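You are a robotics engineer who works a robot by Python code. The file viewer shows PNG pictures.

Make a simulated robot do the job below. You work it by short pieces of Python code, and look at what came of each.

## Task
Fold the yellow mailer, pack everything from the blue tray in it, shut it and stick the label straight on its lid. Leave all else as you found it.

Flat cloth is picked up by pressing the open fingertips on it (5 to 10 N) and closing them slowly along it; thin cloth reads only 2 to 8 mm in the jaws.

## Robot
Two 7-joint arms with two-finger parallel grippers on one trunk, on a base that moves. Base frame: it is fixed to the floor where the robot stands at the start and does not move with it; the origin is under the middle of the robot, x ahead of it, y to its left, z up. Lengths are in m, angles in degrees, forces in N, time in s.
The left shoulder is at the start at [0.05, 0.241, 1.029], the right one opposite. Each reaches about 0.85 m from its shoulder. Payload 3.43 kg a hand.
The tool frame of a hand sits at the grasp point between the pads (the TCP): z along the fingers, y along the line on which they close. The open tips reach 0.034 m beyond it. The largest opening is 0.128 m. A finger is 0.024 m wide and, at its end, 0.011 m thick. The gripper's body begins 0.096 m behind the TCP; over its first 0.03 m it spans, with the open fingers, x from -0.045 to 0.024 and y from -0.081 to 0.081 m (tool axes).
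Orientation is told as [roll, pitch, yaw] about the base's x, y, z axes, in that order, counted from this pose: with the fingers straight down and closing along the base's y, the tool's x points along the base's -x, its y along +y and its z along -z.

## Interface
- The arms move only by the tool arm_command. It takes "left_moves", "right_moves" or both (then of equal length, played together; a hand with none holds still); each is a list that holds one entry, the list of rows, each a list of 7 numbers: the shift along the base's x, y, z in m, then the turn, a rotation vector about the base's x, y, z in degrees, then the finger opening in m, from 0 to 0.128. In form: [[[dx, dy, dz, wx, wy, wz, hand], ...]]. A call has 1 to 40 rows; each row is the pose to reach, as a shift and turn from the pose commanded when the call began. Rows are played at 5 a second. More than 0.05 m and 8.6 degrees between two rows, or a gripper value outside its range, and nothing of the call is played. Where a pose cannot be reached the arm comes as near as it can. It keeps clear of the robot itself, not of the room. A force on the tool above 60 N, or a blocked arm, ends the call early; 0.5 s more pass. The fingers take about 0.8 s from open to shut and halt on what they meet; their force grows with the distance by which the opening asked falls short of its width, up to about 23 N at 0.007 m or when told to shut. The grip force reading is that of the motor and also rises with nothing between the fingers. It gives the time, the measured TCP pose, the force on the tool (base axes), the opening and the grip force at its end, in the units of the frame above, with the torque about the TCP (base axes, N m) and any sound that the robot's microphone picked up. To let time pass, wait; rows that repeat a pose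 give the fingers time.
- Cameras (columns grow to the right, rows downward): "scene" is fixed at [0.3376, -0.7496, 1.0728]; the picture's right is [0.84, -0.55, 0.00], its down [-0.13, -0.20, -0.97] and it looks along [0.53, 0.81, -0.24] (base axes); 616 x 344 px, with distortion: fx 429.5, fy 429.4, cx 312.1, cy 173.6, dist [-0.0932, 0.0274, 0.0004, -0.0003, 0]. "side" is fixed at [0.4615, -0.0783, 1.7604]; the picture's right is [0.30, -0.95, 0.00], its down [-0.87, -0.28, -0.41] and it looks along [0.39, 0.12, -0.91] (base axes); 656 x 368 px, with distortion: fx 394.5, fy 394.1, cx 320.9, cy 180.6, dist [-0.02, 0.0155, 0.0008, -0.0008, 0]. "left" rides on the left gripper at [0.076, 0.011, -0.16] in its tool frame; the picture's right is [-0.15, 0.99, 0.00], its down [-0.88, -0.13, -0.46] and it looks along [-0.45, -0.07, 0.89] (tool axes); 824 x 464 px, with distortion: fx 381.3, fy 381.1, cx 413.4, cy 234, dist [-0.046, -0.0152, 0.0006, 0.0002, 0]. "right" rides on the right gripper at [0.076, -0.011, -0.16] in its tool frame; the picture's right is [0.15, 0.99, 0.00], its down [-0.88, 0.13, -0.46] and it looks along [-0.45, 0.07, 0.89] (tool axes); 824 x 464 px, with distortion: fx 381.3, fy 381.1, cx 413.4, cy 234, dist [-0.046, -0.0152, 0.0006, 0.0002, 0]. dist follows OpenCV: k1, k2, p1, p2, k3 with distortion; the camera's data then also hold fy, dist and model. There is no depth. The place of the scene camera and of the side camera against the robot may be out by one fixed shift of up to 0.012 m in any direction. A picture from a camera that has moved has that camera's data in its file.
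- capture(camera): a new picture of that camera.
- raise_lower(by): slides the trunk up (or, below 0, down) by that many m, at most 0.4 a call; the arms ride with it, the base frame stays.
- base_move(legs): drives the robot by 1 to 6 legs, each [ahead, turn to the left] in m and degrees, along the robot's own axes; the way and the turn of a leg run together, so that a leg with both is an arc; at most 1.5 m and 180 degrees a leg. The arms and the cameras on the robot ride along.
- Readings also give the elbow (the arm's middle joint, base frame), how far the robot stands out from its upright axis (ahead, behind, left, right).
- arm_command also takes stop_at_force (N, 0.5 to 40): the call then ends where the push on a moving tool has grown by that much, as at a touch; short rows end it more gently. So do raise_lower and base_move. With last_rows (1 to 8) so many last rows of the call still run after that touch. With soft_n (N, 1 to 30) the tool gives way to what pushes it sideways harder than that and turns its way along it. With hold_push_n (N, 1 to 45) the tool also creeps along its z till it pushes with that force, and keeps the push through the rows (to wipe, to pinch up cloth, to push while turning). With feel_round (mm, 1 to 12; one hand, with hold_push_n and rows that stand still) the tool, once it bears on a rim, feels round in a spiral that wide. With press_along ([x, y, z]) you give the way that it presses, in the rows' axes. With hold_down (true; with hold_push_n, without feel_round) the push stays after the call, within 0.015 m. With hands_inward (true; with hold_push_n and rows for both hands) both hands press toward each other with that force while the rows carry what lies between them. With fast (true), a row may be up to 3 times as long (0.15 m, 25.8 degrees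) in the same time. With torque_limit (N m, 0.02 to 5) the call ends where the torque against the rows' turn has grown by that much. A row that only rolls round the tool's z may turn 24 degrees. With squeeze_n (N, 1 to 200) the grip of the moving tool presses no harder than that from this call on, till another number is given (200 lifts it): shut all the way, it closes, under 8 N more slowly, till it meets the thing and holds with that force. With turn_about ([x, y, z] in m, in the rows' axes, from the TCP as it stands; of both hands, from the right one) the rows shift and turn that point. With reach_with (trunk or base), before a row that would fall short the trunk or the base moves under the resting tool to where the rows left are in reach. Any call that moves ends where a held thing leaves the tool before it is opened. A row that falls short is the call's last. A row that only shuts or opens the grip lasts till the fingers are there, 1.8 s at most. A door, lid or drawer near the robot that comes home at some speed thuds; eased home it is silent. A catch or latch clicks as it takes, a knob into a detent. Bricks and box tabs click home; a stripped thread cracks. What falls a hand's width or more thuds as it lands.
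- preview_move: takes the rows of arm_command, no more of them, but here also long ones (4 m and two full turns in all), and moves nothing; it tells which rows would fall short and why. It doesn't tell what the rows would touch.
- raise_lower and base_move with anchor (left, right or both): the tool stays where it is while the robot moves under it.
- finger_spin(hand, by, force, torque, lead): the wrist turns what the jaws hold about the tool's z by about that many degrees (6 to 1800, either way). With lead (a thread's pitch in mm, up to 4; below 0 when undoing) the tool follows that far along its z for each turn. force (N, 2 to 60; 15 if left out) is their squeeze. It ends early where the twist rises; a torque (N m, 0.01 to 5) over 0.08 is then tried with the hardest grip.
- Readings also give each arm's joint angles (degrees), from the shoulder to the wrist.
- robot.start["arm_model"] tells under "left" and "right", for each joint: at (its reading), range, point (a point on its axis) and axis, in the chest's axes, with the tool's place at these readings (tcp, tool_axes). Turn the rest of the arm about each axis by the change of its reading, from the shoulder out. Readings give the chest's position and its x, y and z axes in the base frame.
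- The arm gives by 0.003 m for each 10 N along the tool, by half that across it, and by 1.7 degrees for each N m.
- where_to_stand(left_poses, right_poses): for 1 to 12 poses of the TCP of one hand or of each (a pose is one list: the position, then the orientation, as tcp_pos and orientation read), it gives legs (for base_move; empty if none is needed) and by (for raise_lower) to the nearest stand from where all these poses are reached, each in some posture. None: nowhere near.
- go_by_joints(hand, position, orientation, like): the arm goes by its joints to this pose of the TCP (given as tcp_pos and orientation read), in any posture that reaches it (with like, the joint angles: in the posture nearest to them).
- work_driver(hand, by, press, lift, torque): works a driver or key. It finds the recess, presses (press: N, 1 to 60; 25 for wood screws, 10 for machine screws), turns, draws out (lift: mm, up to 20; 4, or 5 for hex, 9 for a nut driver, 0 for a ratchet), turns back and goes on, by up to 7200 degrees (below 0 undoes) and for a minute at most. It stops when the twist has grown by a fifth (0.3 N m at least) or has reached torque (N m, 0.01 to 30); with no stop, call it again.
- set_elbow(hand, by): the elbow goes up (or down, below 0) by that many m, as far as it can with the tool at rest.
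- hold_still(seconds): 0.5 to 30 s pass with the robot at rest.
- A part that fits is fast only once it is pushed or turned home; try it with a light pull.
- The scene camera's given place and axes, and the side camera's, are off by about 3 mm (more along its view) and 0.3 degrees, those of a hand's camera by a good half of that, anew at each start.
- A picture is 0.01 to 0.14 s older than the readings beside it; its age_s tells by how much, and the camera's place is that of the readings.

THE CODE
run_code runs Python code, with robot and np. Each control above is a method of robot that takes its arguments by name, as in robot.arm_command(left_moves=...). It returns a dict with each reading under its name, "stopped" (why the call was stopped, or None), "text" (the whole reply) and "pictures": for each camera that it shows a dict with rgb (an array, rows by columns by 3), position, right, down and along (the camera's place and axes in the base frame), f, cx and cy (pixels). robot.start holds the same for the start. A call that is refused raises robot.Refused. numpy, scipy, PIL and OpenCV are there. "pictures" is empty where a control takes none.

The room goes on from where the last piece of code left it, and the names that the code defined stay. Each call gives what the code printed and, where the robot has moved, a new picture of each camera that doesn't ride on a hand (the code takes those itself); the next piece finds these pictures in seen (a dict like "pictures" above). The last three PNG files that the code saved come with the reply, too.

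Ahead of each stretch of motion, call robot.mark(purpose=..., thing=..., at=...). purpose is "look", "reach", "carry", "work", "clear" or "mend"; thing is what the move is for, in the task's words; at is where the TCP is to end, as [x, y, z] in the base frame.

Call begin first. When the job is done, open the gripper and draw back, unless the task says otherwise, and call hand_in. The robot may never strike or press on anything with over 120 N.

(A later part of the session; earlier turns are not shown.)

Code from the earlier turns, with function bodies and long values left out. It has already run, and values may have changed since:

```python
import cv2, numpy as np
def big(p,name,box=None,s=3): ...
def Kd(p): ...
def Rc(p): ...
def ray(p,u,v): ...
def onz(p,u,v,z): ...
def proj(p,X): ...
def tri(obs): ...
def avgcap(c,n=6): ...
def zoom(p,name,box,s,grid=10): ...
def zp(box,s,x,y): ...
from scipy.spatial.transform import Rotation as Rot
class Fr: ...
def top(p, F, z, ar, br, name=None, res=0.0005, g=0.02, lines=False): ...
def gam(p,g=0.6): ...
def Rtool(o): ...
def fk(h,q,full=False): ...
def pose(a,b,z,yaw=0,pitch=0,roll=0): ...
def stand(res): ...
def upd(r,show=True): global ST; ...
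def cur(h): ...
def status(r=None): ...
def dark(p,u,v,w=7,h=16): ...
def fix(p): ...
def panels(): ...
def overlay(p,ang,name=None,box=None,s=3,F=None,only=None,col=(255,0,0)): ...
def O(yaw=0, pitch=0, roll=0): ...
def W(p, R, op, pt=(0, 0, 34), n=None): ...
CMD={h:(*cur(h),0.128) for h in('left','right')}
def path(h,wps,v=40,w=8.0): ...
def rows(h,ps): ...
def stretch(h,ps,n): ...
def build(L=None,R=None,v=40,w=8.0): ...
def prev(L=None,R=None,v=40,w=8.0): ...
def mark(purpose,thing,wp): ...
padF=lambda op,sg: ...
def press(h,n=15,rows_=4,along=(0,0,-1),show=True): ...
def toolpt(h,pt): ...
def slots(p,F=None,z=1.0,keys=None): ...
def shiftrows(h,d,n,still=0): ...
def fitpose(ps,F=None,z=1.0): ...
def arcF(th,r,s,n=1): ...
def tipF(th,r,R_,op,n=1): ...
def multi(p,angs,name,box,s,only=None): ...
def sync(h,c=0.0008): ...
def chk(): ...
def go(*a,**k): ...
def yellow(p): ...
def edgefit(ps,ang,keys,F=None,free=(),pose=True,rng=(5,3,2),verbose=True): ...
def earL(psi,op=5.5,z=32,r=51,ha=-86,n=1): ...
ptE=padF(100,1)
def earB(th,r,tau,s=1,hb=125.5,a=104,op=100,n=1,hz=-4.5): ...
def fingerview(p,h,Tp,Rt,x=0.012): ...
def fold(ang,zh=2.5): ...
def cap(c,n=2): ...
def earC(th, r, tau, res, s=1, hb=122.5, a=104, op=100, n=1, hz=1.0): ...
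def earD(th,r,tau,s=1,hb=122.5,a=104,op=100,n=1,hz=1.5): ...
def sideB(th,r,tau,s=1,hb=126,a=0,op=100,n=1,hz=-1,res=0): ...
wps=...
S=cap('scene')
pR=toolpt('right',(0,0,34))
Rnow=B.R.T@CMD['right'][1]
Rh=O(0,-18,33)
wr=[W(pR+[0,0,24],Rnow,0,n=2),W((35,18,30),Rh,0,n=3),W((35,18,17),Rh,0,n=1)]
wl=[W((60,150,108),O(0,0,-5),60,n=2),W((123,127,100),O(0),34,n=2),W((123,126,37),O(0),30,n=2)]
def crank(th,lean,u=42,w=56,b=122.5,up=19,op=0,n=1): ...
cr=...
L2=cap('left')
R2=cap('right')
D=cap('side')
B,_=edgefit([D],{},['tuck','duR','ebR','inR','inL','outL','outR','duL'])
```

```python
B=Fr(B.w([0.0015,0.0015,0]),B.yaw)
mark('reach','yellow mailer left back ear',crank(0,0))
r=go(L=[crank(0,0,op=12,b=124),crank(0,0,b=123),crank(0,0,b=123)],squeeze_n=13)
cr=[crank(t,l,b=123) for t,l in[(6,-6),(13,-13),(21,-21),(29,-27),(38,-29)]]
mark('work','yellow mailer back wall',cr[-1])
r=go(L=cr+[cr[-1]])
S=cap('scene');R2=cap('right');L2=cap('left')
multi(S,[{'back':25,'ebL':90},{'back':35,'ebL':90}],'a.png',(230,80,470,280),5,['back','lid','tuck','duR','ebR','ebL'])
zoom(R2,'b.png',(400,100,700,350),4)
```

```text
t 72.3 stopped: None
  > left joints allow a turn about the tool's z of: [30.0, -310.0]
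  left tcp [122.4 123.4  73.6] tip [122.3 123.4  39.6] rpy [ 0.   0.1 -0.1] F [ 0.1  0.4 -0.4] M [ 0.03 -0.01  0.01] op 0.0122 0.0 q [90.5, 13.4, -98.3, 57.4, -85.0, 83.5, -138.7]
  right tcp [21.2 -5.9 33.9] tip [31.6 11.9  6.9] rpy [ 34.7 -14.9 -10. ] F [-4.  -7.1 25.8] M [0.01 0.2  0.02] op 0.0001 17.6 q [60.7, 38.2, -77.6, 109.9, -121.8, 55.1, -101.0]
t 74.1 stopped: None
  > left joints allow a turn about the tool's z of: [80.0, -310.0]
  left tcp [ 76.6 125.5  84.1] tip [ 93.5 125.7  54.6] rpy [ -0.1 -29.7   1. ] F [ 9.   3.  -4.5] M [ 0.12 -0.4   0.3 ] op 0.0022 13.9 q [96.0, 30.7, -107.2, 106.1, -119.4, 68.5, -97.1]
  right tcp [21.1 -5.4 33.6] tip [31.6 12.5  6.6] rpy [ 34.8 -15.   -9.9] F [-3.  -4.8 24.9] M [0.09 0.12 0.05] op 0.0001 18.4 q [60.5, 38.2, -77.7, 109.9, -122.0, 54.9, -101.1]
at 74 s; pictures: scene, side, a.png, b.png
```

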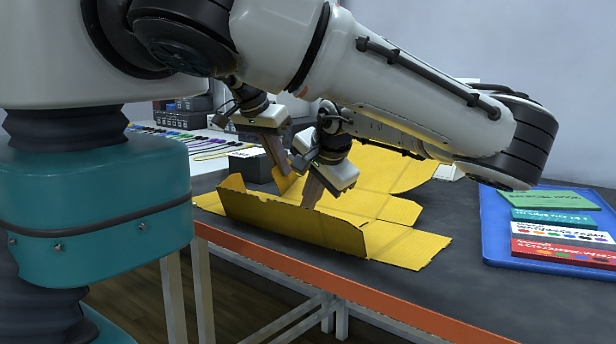

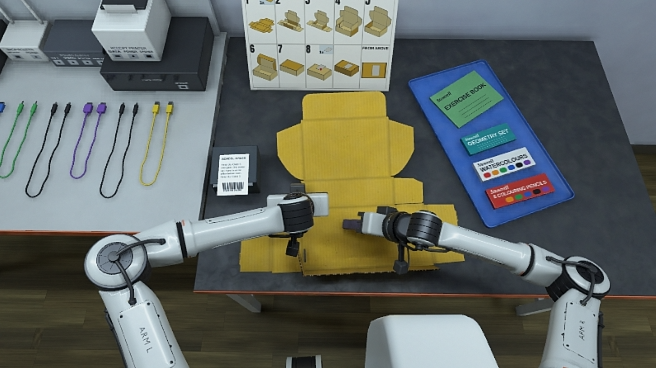

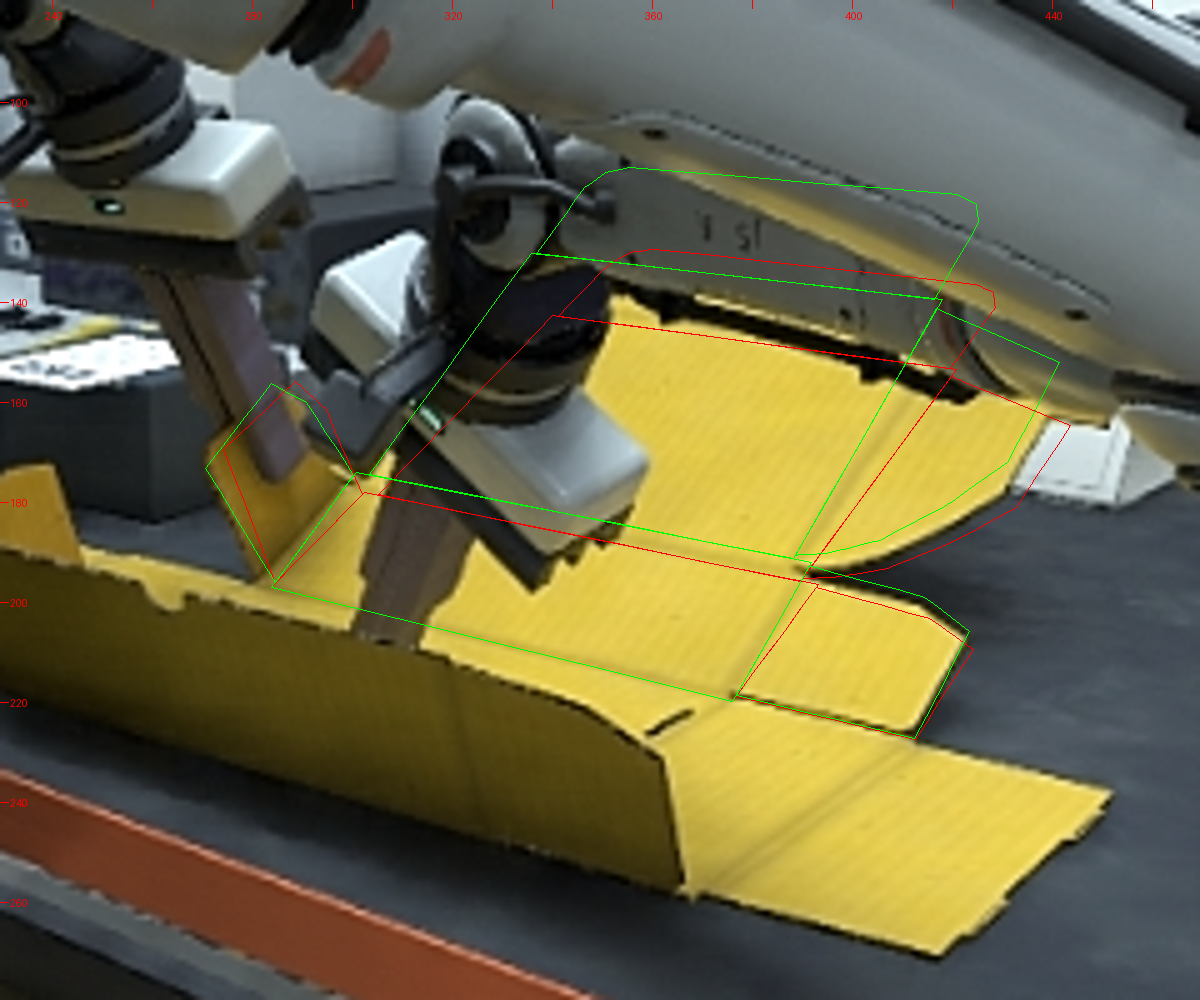

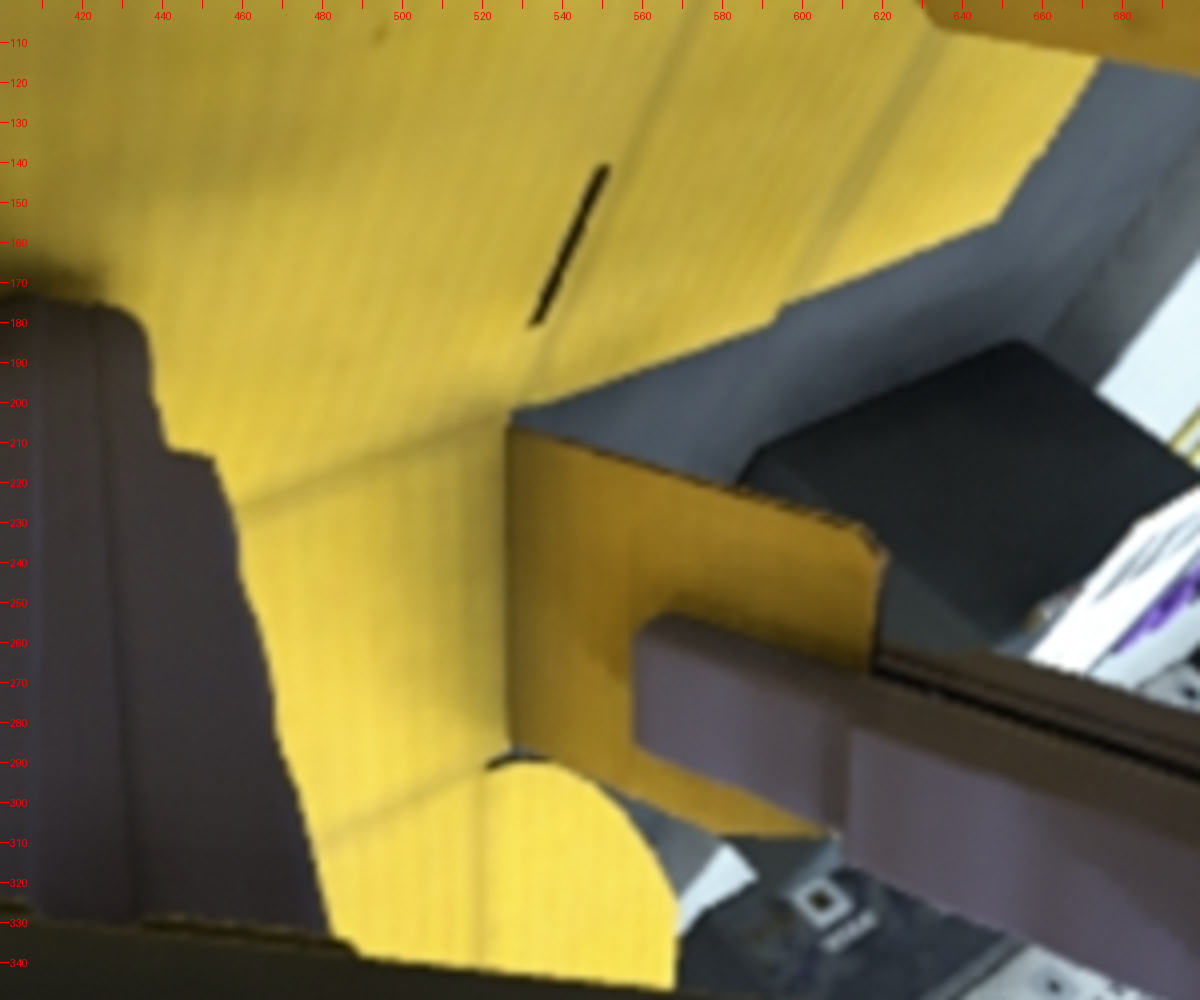

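```python
D=cap('side',3)
B,an=edgefit([D],{'back':30,'front':70},['inR','inL','outL','outR','tuck','duR','duL','ebR'],free=['back'])
cr=[crank(t,l,b=123) for t,l in[(38,-29),(45,-28),(53,-27),(61,-26),(69,-24),(77,-22),(85,-20)]]
mark('work','yellow mailer back wall',cr[-1])
r=go(L=cr+[cr[-1]],squeeze_n=8)
S=cap('scene');R2=cap('right');L2=cap('left');D=cap('side')
multi(S,[{'back':70,'ebL':90},{'back':80,'ebL':90}],'a.png',(230,20,470,280),4,['back','lid','tuck','duR','ebR','ebL'])
multi(R2,[{'back':70,'ebL':90},{'back':80,'ebL':90}],'b.png',(400,50,750,350),4,['back','ebL','outL','floor'])
```

```text
edgefit [-4.6 -0.6  2.1 27.7] n [167] med 0.35 | in BT [-19.6  -5.4   0. ] 0.01
t 75.9 stopped: None
  > left joints allow a turn about the tool's z of: [80.0, -300.0]
  left tcp [ 28.1 124.   67.4] tip [ 40.4 123.9  35.7] rpy [ -0.5 -21.2   0.8] F [3.6 2.4 5.7] M [-0.03 -0.26  0.16] op 0.003 8.4 q [95.0, 32.2, -106.4, 112.1, -112.9, 72.5, -94.3]
  right tcp [25.5 -5.  33.6] tip [36.6 12.7  6.7] rpy [ 35.1 -15.1 -12. ] F [-2.8 -3.2 24.3] M [0.17 0.08 0.01] op 0.0001 18.1 q [60.4, 38.2, -77.7, 109.8, -122.3, 54.6, -101.0]
at 76 s; pictures: scene, side, a.png, b.png
```

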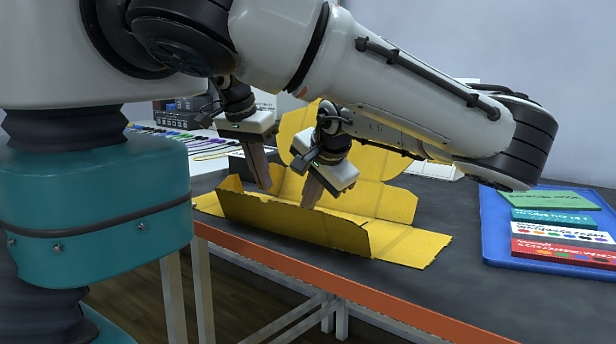

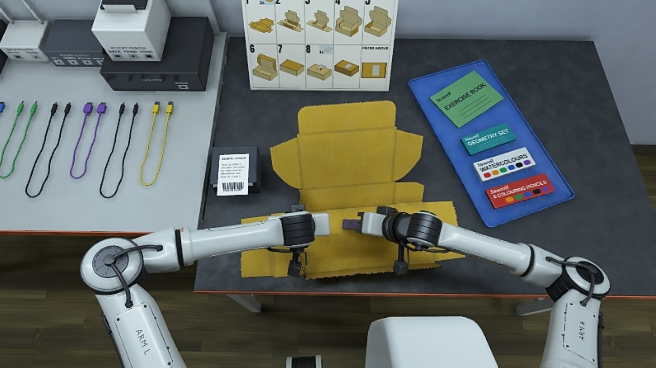

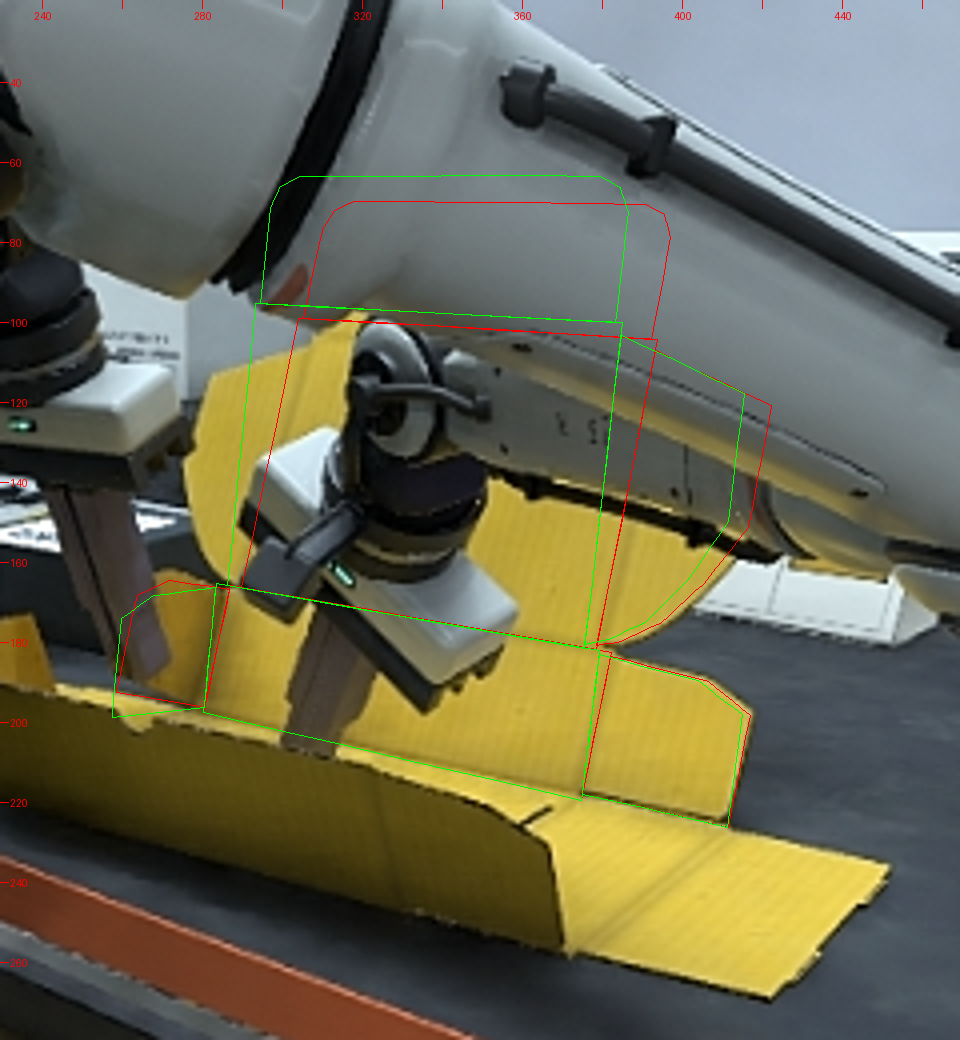

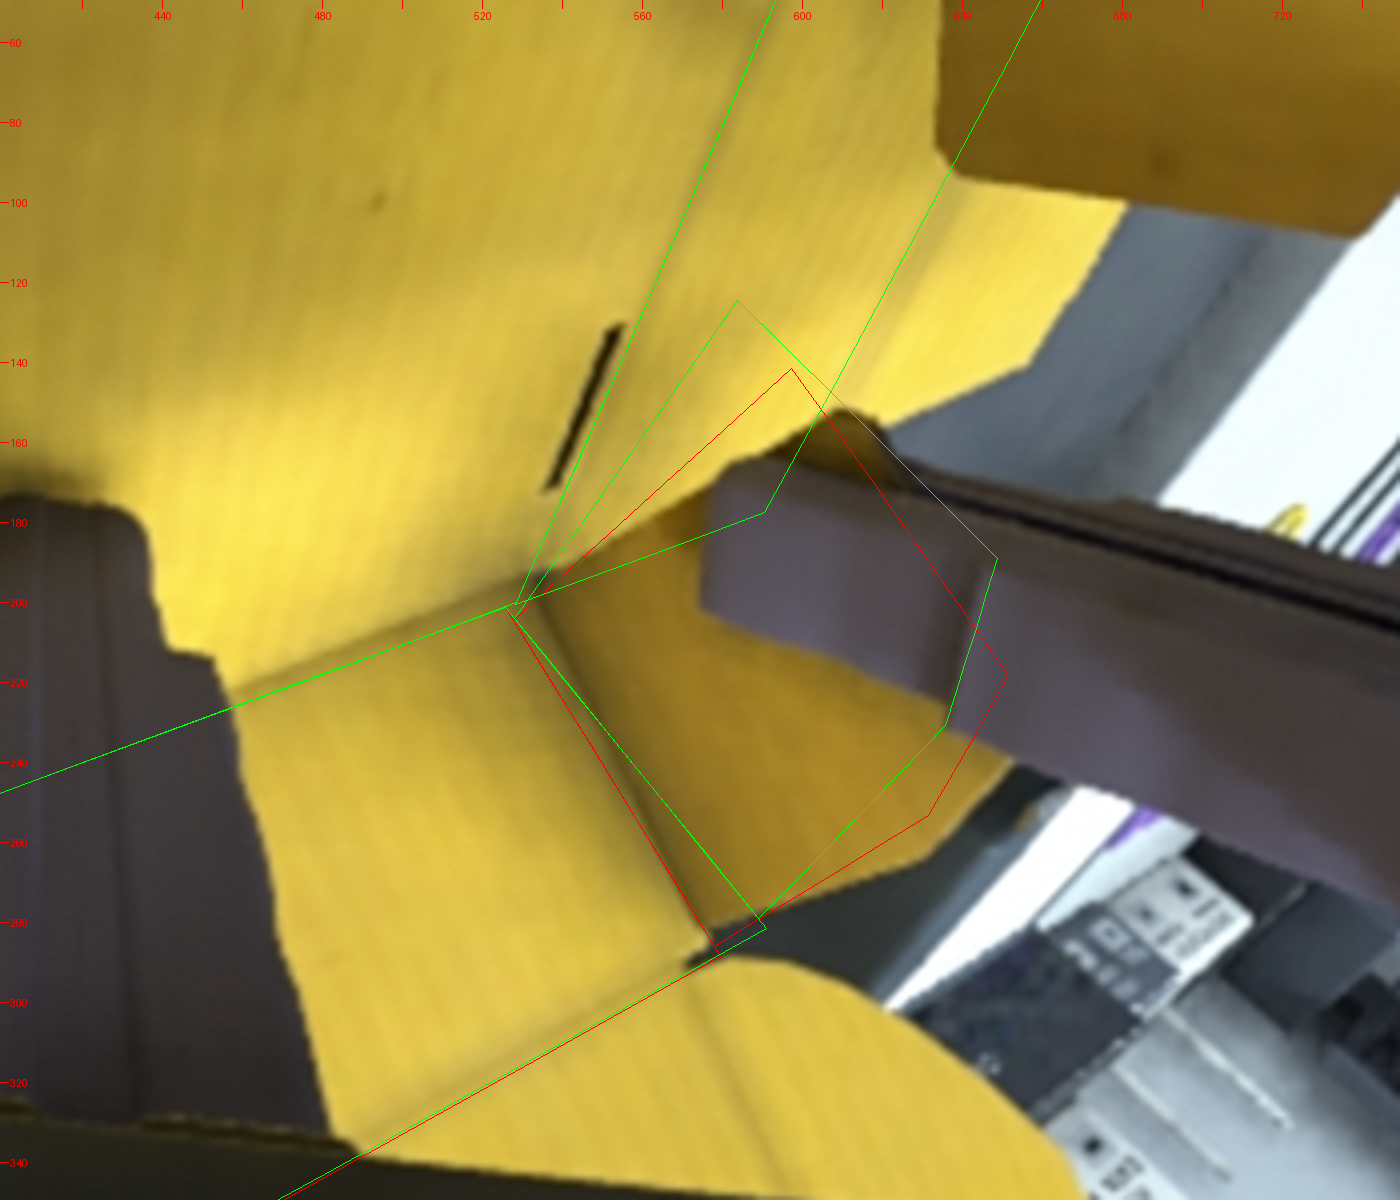

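```python
D=cap('side',3)
B,an=edgefit([D],{'back':63,'front':70},['inR','inL','outL','outR'])
_,an=edgefit([D],{'back':63,'lid':0},['tuck','duR','duL','ebR'],free=['back','lid'],pose=False,rng=(8,4,2))
edgefit([R2],{'back':63,'front':70},['inL','outL'])
print(slots(R2,B,3))
g=toolpt('left',(0,0,34-22)); print(g)
th=np.radians(an['back']); rel=g[[0,2]]-[82.5,1.5]
u=rel[0]*np.cos(th)+rel[1]*np.sin(th); w=-rel[0]*np.sin(th)+rel[1]*np.cos(th); print(u,w)
```

```text
edgefit [-1.7 -0.5  2.4] n [47] med 0.28 | in BT [-21.3  -5.9   0. ] 2.37
edgefit [ 0.  -0.  -0.  63.6 -2.8] n [114] med 0.21 | in BT [-21.3  -5.9   0. ] 2.37
edgefit [-0.4  4.  -0.3] n [12] med 0.08 | in BT [-21.9  -1.8   0. ] 2.04
{'LR': (array([ 41.87947928, 118.29269317,   3.        ]), array([545.57671039, 151.51489269]), np.float64(32.5), np.float64(4.0))}
[ 39.2 123.   56.2]
29.691261464342563 63.13009577575538
at 76 s; pictures: none, as the robot has not moved
```

```python
cr=[crank(t,l,u=30,w=61.5,up=22,b=122.5) for t,l in[(68,-23),(74,-25.5),(80,-27.5),(86,-29.5),(92,-31)]]
mark('work','yellow mailer back wall',cr[-1])
r=go(L=cr+[cr[-1]],squeeze_n=15)
S=cap('scene');R2=cap('right');L2=cap('left');D=cap('side')
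B,an=edgefit([D],{'back':85,'front':70},['inR','inL','outL','outR'])
_,an=edgefit([D],{'back':84,'lid':0},['tuck','duR','duL','ebR'],free=['back','lid'],pose=False,rng=(12,6,3,2))
multi(R2,[{'back':80,'ebL':90},{'back':90,'ebL':90}],'b.png',(400,50,750,350),4,['back','ebL','outL','floor'])
zoom(L2,'a.png',(200,0,700,350),3)
```

```text
t 77.3 stopped: None
  > left joints allow a turn about the tool's z of: [120.0, -290.0]
  left tcp [ 14.2 122.2  47.4] tip [ 32.3 122.2  18.6] rpy [  0.  -32.1  -0.1] F [1.7 0.6 8.6] M [ 0.04 -0.35  0.01] op 0.0027 13.0 q [92.3, 30.7, -112.3, 121.3, -132.4, 75.9, -76.6]
  right tcp [26.9 -5.6 33.6] tip [38.8 11.6  6.8] rpy [ 35.2 -15.  -14.4] F [-1.9 -2.8 24.7] M [0.2  0.08 0.04] op 0.0001 18.1 q [60.3, 38.2, -77.7, 109.8, -122.3, 54.5, -101.1]
edgefit [ 1.  -0.7 -0.2] n [57] med 0.28 | in BT [-20.3  -6.5   0. ] 2.21
edgefit [-0.  0.  0. 81. -1.] n [105] med 0.25 | in BT [-20.3  -6.5   0. ] 2.21
at 77 s; pictures: scene, side, b.png, a.png
```

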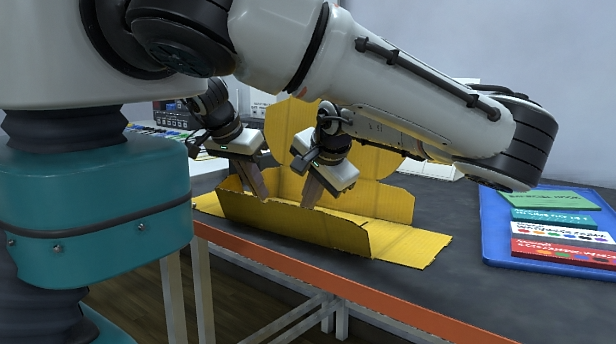

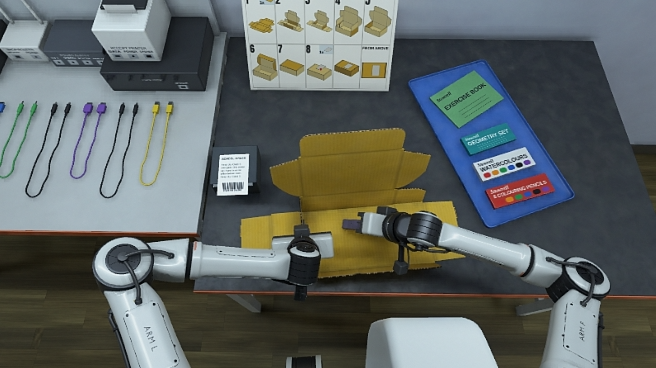

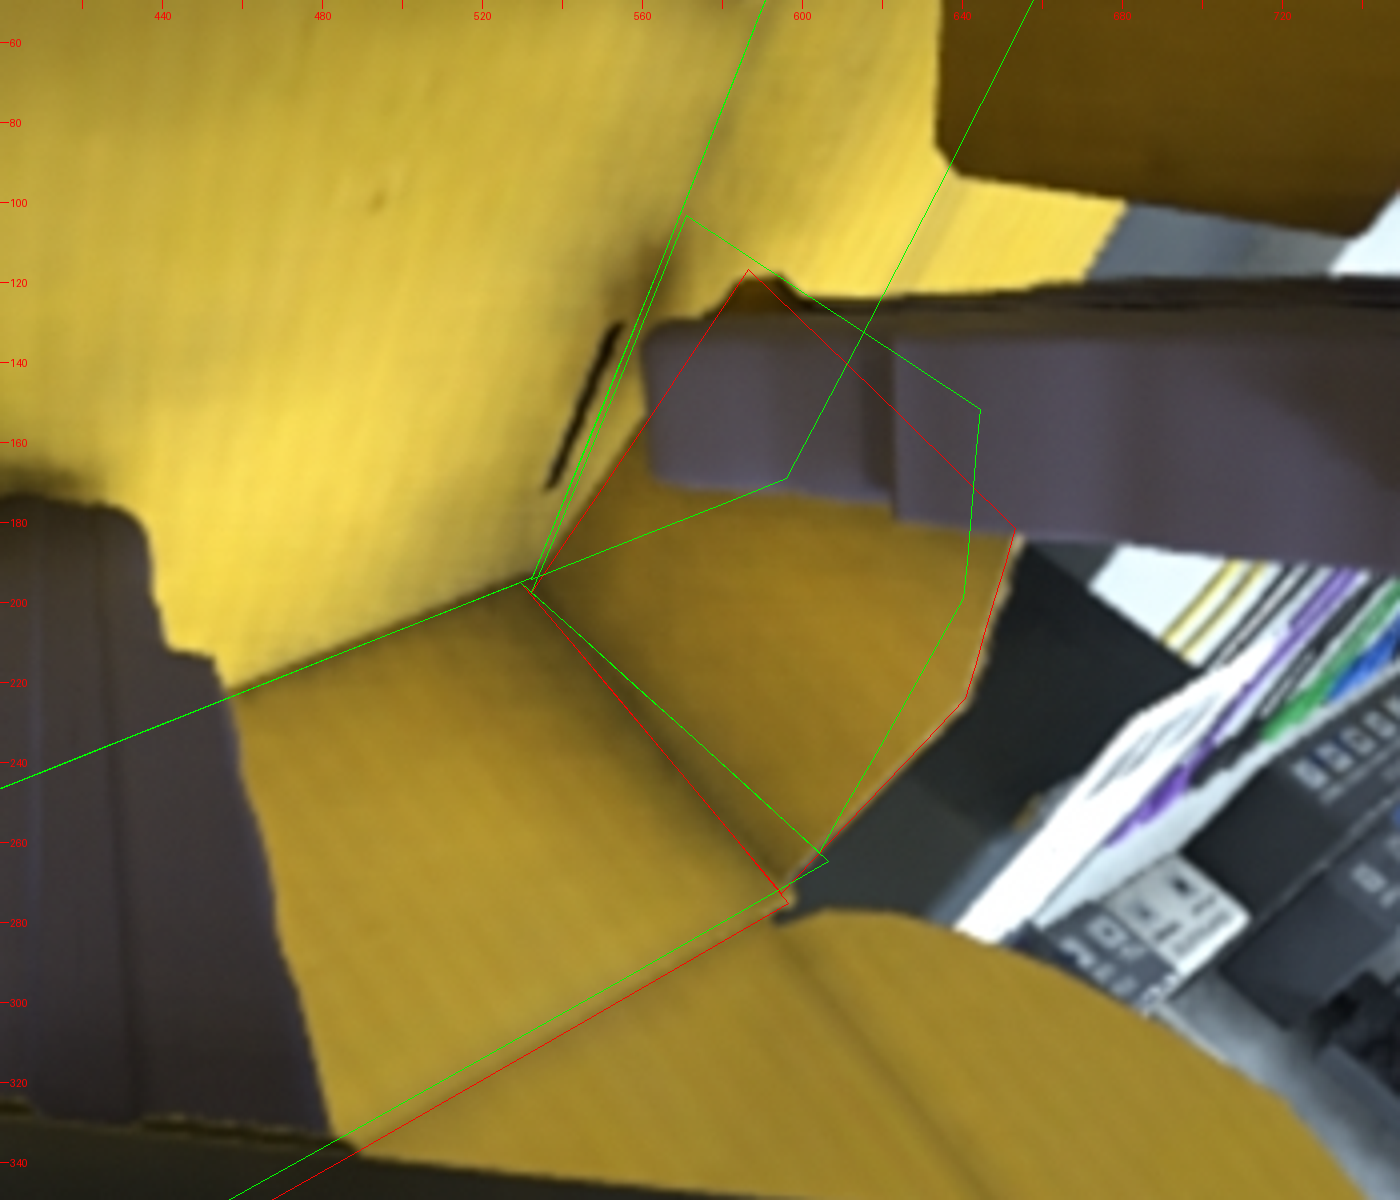

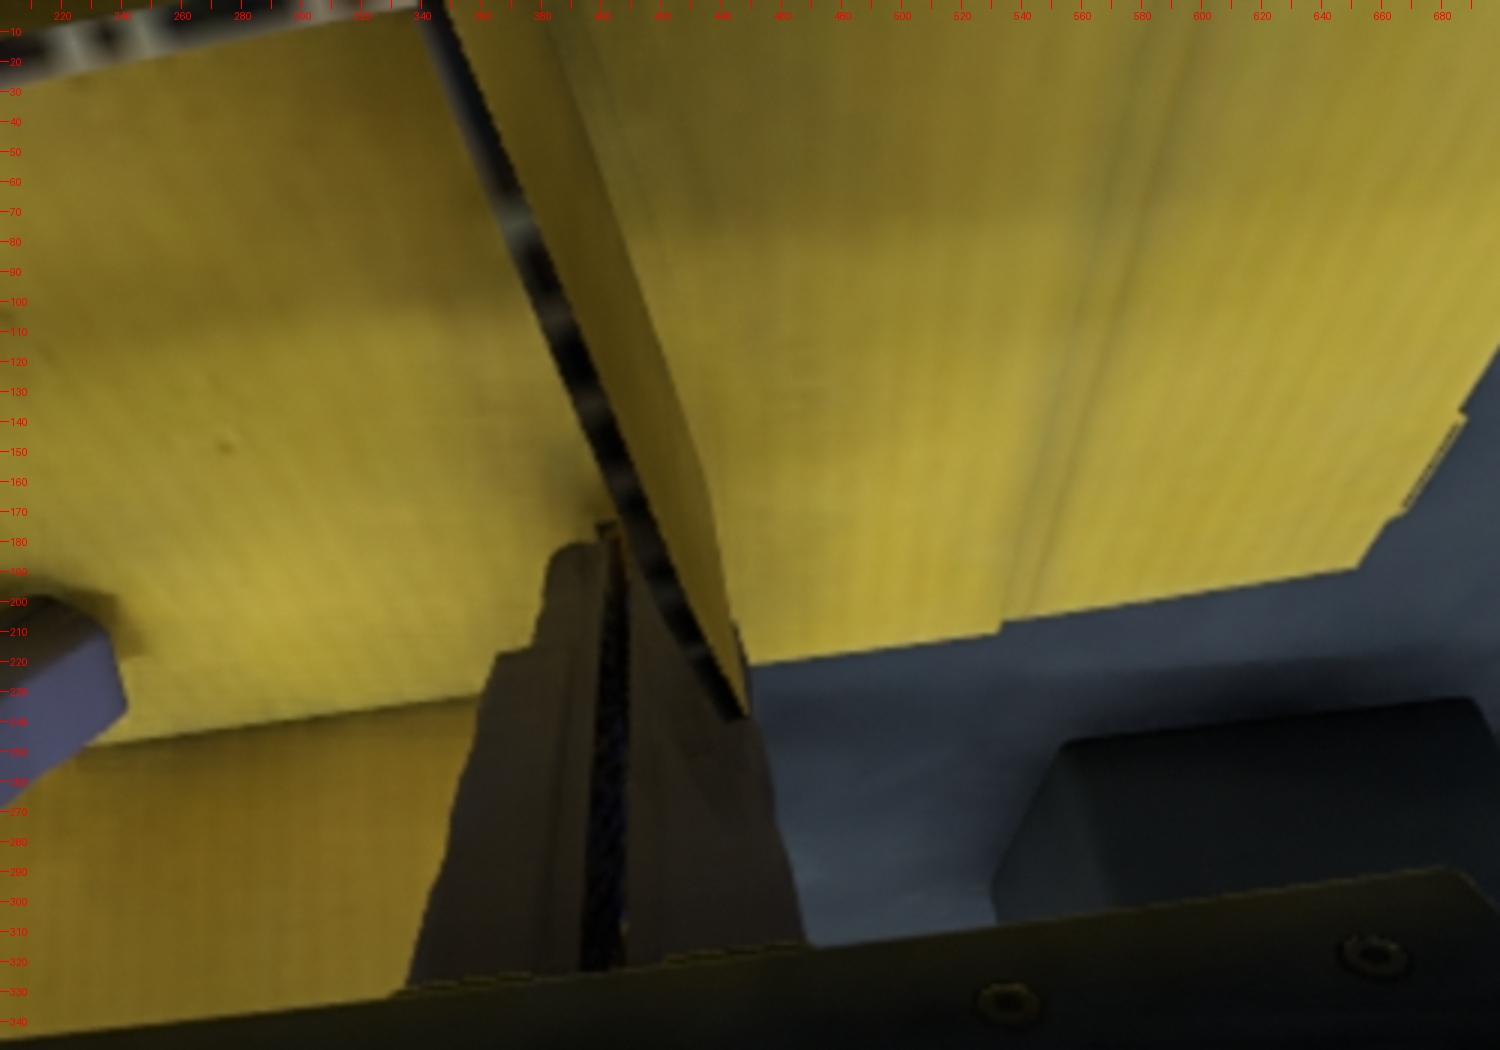

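```python
mark('work','yellow mailer back wall',W((31,122,9),O(0,-32),0))
r=upd(robot.arm_command(left_moves=shiftrows('left',(-2,0,-6),3,3),hold_push_n=22,press_along=[0,0,-1],hold_down=True,squeeze_n=200)); sync('left')
S=cap('scene');R2=cap('right');L2=cap('left');D=cap('side')
B,an=edgefit([D],{'back':85,'front':70},['inR','inL','outL','outR'])
_,an=edgefit([D],{'back':86,'lid':0},['tuck','duR','duL','ebR'],free=['back','lid'],pose=False,rng=(12,6,3,2))
multi(R2,[{'back':80,'ebL':90},{'back':90,'ebL':90}],'b.png',(400,50,750,350),4,['back','ebL','outL','floor'])
```

```text
t 78.7 stopped: None
  > left joints allow a turn about the tool's z of: [120.0, -290.0]
  left tcp [ 10.8 123.   40.7] tip [ 28.7 123.   11.8] rpy [ -0.1 -31.9   0. ] F [-2.8  3.8 21. ] M [ 0.23 -0.08 -0.02] op 0.0024 23.2 q [91.5, 30.7, -112.6, 121.2, -133.3, 75.7, -76.3]
  right tcp [25.9 -4.9 33.6] tip [37.8 12.3  6.8] rpy [ 35.2 -15.3 -14.4] F [-2.1 -4.  25.5] M [0.18 0.06 0.02] op 0.0001 17.9 q [60.2, 38.2, -77.7, 109.7, -122.5, 54.3, -101.1]
edgefit [-0.   1.4  0. ] n [58] med 0.27 | in BT [-20.4  -5.2   0. ] 2.23
edgefit [-0.  -0.  -0.  85.2 -1.5] n [104] med 0.17 | in BT [-20.4  -5.2   0. ] 2.23
at 79 s; pictures: scene, side, b.png
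```

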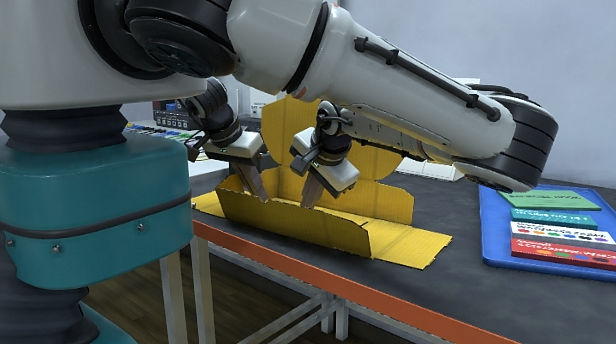

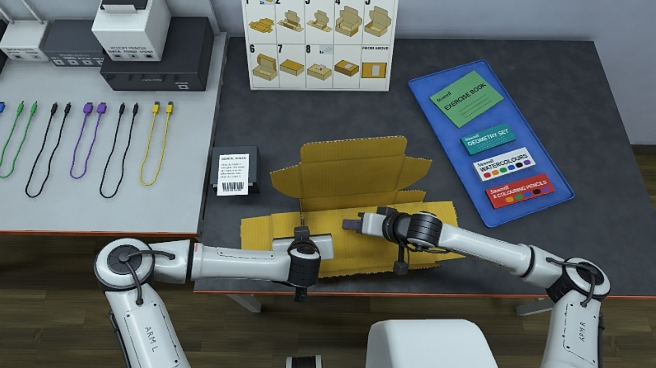

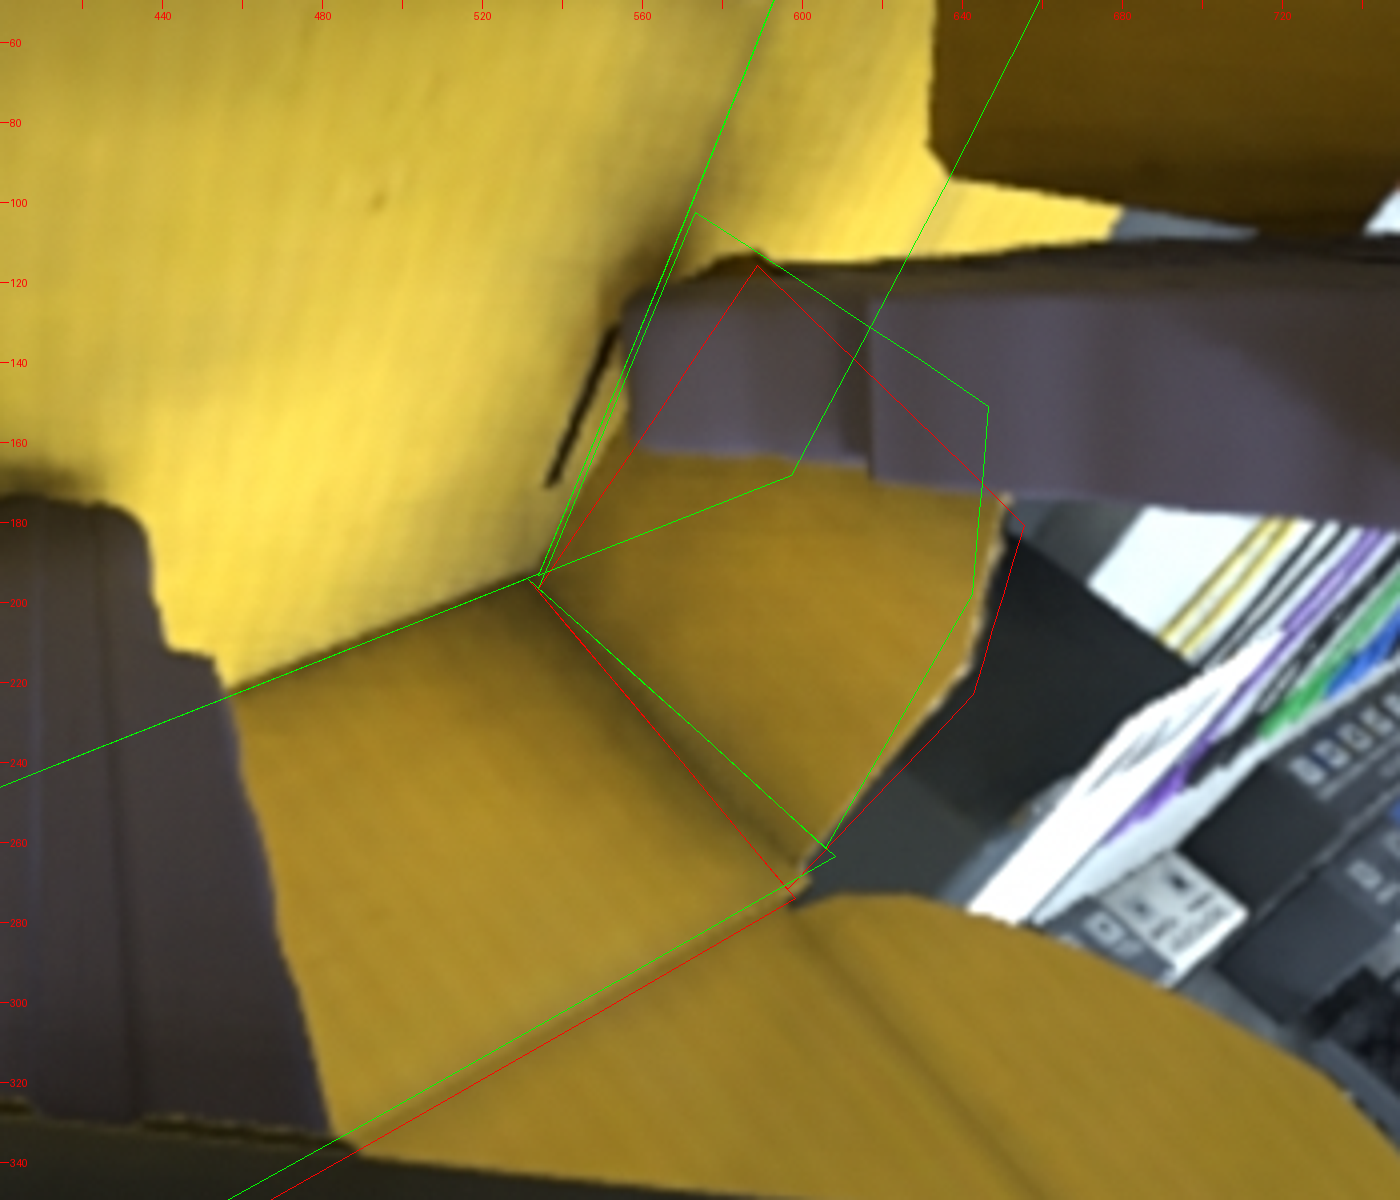

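```python
def boxpts(x,y,z,st=6):
    g=[np.linspace(a,b,max(2,int(np.ceil((b-a)/st))+1)) for a,b in(x,y,z)]
    G=np.stack(np.meshgrid(*g,indexing='ij'),-1); m=np.zeros(G.shape[:3],bool); m[[0,-1]]=1; m[:,[0,-1]]=1; m[:,:,[0,-1]]=1
    return G[m]
def handpts(h,op):
    o=op*500; sg=1 if h=='left' else -1
    f=np.vstack([boxpts((-12,12),(o,o+11),(-12,34),4),boxpts((-12,12),(-o-11,-o),(-12,34),4),boxpts((-14,14),(o,o+17),(-96,-12),5),boxpts((-14,14),(-o-17,-o),(-96,-12),5)])
    t=np.linspace(0,2*np.pi,28); cyl=np.array([[42*np.cos(a),42*np.sin(a),z] for a in t for z in np.arange(-285,-160,10)])
    return {'fing':f,'body':np.vstack([boxpts((-45,24),(-81,81),(-126,-96),8),boxpts((-48,27),(-66,66),(-162,-126),8)]),'cam':boxpts((45,95),(sg*11-18,sg*11+18),(-190,-150),8),'wrist':cyl}
def polydist(X,poly):
    c=poly.mean(0); n=np.cross(poly[1]-poly[0],poly[-1]-poly[0]); 
    _,_,Vt=np.linalg.svd(poly-c); e1,e2,n=Vt
    P2=(poly-c)@np.array([e1,e2]).T; Q=(X-c)@np.array([e1,e2]).T; dn=(X-c)@n
    d=np.full(len(X),1e9); ins=np.zeros(len(X),bool)
    for i in range(len(P2)):
        a,b=P2[i],P2[(i+1)%len(P2)]; t=np.clip((Q-a)@(b-a)/((b-a)@(b-a)),0,1); d=np.minimum(d,np.linalg.norm(Q-a-t[:,None]*(b-a),axis=1))
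        cr=((a[1]>Q[:,1])!=(b[1]>Q[:,1]))&(Q[:,0]<(b[0]-a[0])*(Q[:,1]-a[1])/(b[1]-a[1]+1e-12)+a[0]); ins^=cr
    return np.sqrt(np.where(ins,0,d)**2+dn**2)-1.5
def clear(h,wps,ang,skip=(),lim=8,v=40):
    ps=path(h,wps,v); al=[CMD[h]]+ps
    for i,(p,R,o) in enumerate(ps):
        an=ang[i] if isinstance(ang,list) else ang; polys=fold(an,1.5)[0]; msg=[]
        for part,X in handpts(h,o).items():
            Xb=(B.l(p)*1000)+X@(B.R.T@R).T
            if Xb[:,2].min()<lim and part!='fing': msg.append(f'{part}-table {Xb[:,2].min():.0f}')
            for k,poly in polys.items():
                if (part,k) in skip or k in skip: continue
                d=polydist(Xb,poly).min()
                if d<lim: msg.append(f'{part}-{k} {d:.0f}')
        if msg: print(' row',i+1,msg)
ANG={'front':70,'efL':80,'back':85,'lid':-1.5,'ebL':90}
sync('right')
pR=toolpt('right',(0,0,34)); Rnow=B.R.T@CMD['right'][1]
def earR(psi,op=5.5,z=32,r=51,ha=-86,n=1):
    t=np.radians(psi); return W((ha+r*np.sin(t),-122-r*np.cos(t),z),O(-90+psi),op,n=n)
app=[W(pR+[0,0,26],Rnow,0,n=2),W((-15,-80,88),O(-35,-8,18),10),W((-99,-172,88),O(-90),38),W((-97,-172,48),O(-90),34,n=1)]
tw=[W((-92,-172,36),O(-90),18,n=1),earR(0,n=2)]+[earR(p) for p in np.linspace(0,156,20)[1:]]
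prev(R=app+tw); clear('right',app,ANG)
```

```text
38 rows: every row is in reach
 row 1 ['fing-floor -1']
 row 16 ['fing-efR 7']
at 79 s; pictures: scene, side
```

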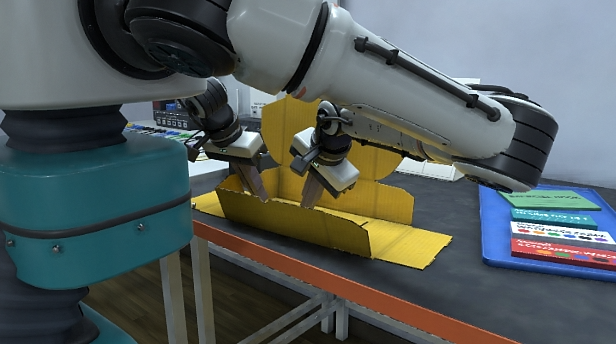

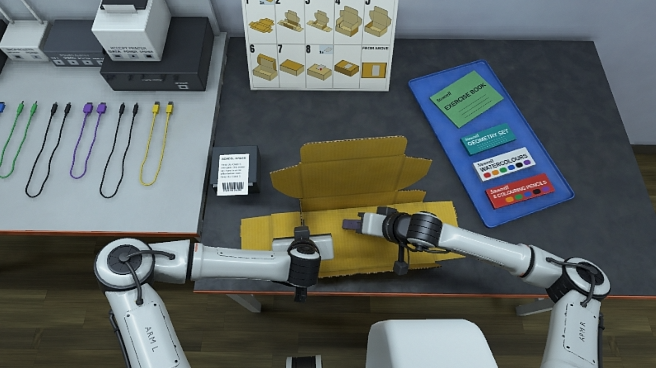

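```python
def earR(psi,op=5.5,z=32,r=51,n=1,lean=-15):
    t=np.radians(psi); Q=Rot.from_euler('y',lean,degrees=True).as_matrix()
    p=np.array([-81.5,0,1.5])+Q@np.array([r*np.sin(t),-122-r*np.cos(t),z]); return W(p,Q@O(-90+psi),op,n=n)
app=[W(pR+[0,0,28],Rnow,0,n=2),W((-15,-80,88),O(-35,-15,18),10),W((-110,-172,86),O(-90,-16),36),W((-97,-172,46),O(-90,-16),30,n=1)]
tw=[earR(0,op=14,n=1),earR(0,n=1)]+[earR(p) for p in np.linspace(0,157,20)[1:]]
prev(R=app+tw); clear('right',app,ANG)
mark('reach','yellow mailer right front ear',app[-1])
r=go(R=app)
R2=cap('right'); overlay(R2,ANG,'a.png',(100,0,724,400),2.4)
```

```text
35 rows: every row is in reach
 row 1 ['fing-floor -1']
t 82.9 stopped: None
  > right joints allow a turn about the tool's z of: [190.0, -160.0]
  left tcp [ 10.9 121.6  40.3] tip [ 28.7 121.5  11.3] rpy [ -0.1 -31.6   0. ] F [-5.3  3.9 22.1] M [0.24 0.01 0.  ] op 0.0024 23.1 q [91.6, 30.7, -112.5, 121.3, -133.0, 75.8, -76.3]
  right tcp [-111.2 -177.9   83.2] tip [-102.5 -177.5   50.3] rpy [ 14.8   0.6 -90. ] F [-0.6  0.   0.1] M [-0.    0.02  0.02] op 0.03 0.1 q [64.7, 57.5, -71.0, 140.8, -114.9, 94.7, -13.3]
  resync right [-4.8 -5.9  4.5] 1.34
at 83 s; pictures: scene, side, a.png
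```

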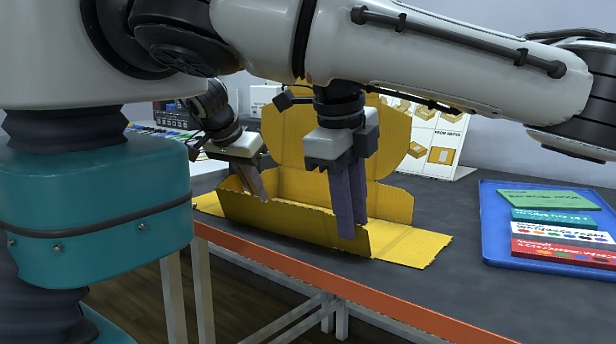

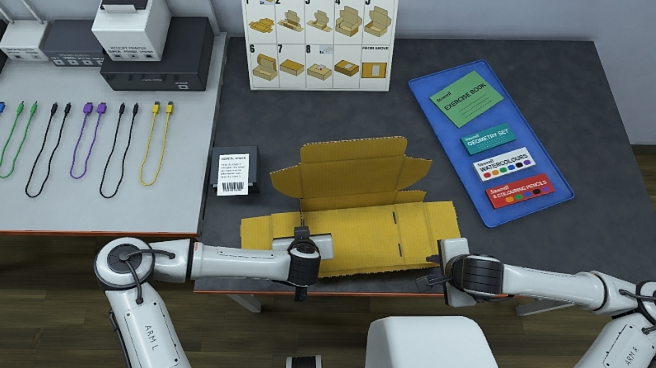

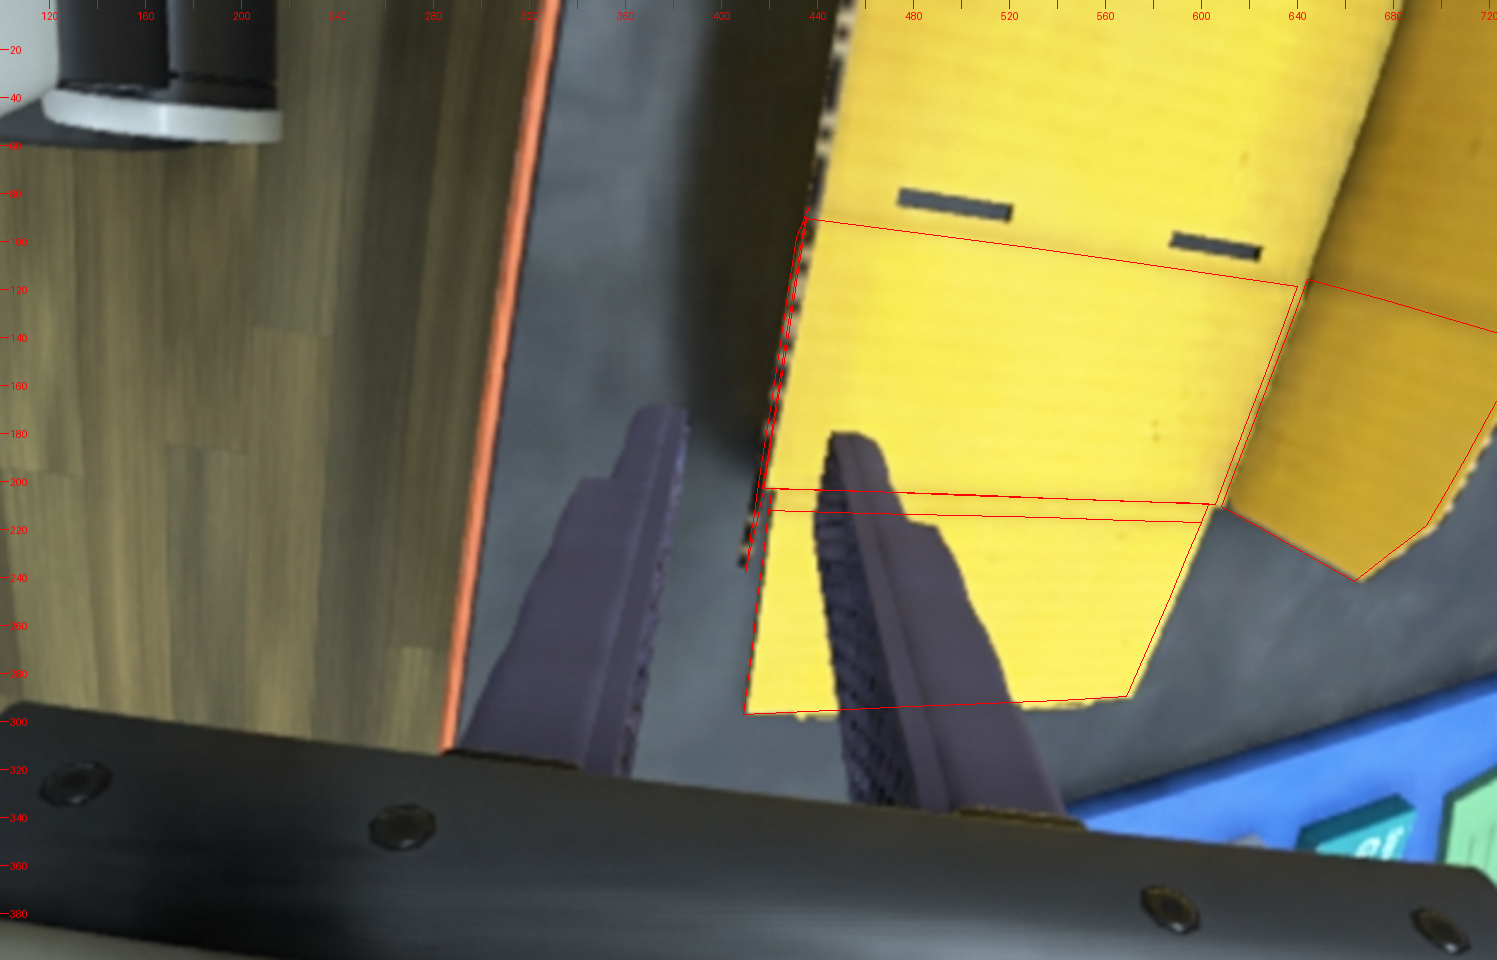

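```python
prev(R=tw)
mark('work','yellow mailer right front ear',tw[-1])
r=go(R=tw)
R2=cap('right'); zoom(R2,'a.png',(200,50,650,350),3)
```

```text
21 rows: every row is in reach
t 85.9 stopped: stopped in row 11 (right hand): the held thing left the tool; the commanded pose is now the measured one
  > right joints allow a turn about the tool's z of: [260.0, -100.0]
  > stopped in row 11 (right hand): the held thing left the tool; the commanded pose is now the measured one
  left tcp [ 11.9 121.5  39.4] tip [ 29.8 121.4  10.4] rpy [ -0.2 -31.6   0. ] F [-5.1  2.6 22. ] M [0.21 0.06 0.04] op 0.0024 23.4 q [91.7, 30.8, -112.4, 121.3, -132.9, 75.7, -76.4]
  right tcp [ -52.6 -146.1   75.4] tip [ -43.7 -146.1   42.6] rpy [  7.2 -13.4 -28.5] F [ 0.5 -1.   0.9] M [0.01 0.03 0.  ] op 0.0061 0.5 q [73.5, 47.6, -79.9, 127.9, -114.8, 91.4, -76.4]
at 86 s; pictures: scene, side, a.png
```

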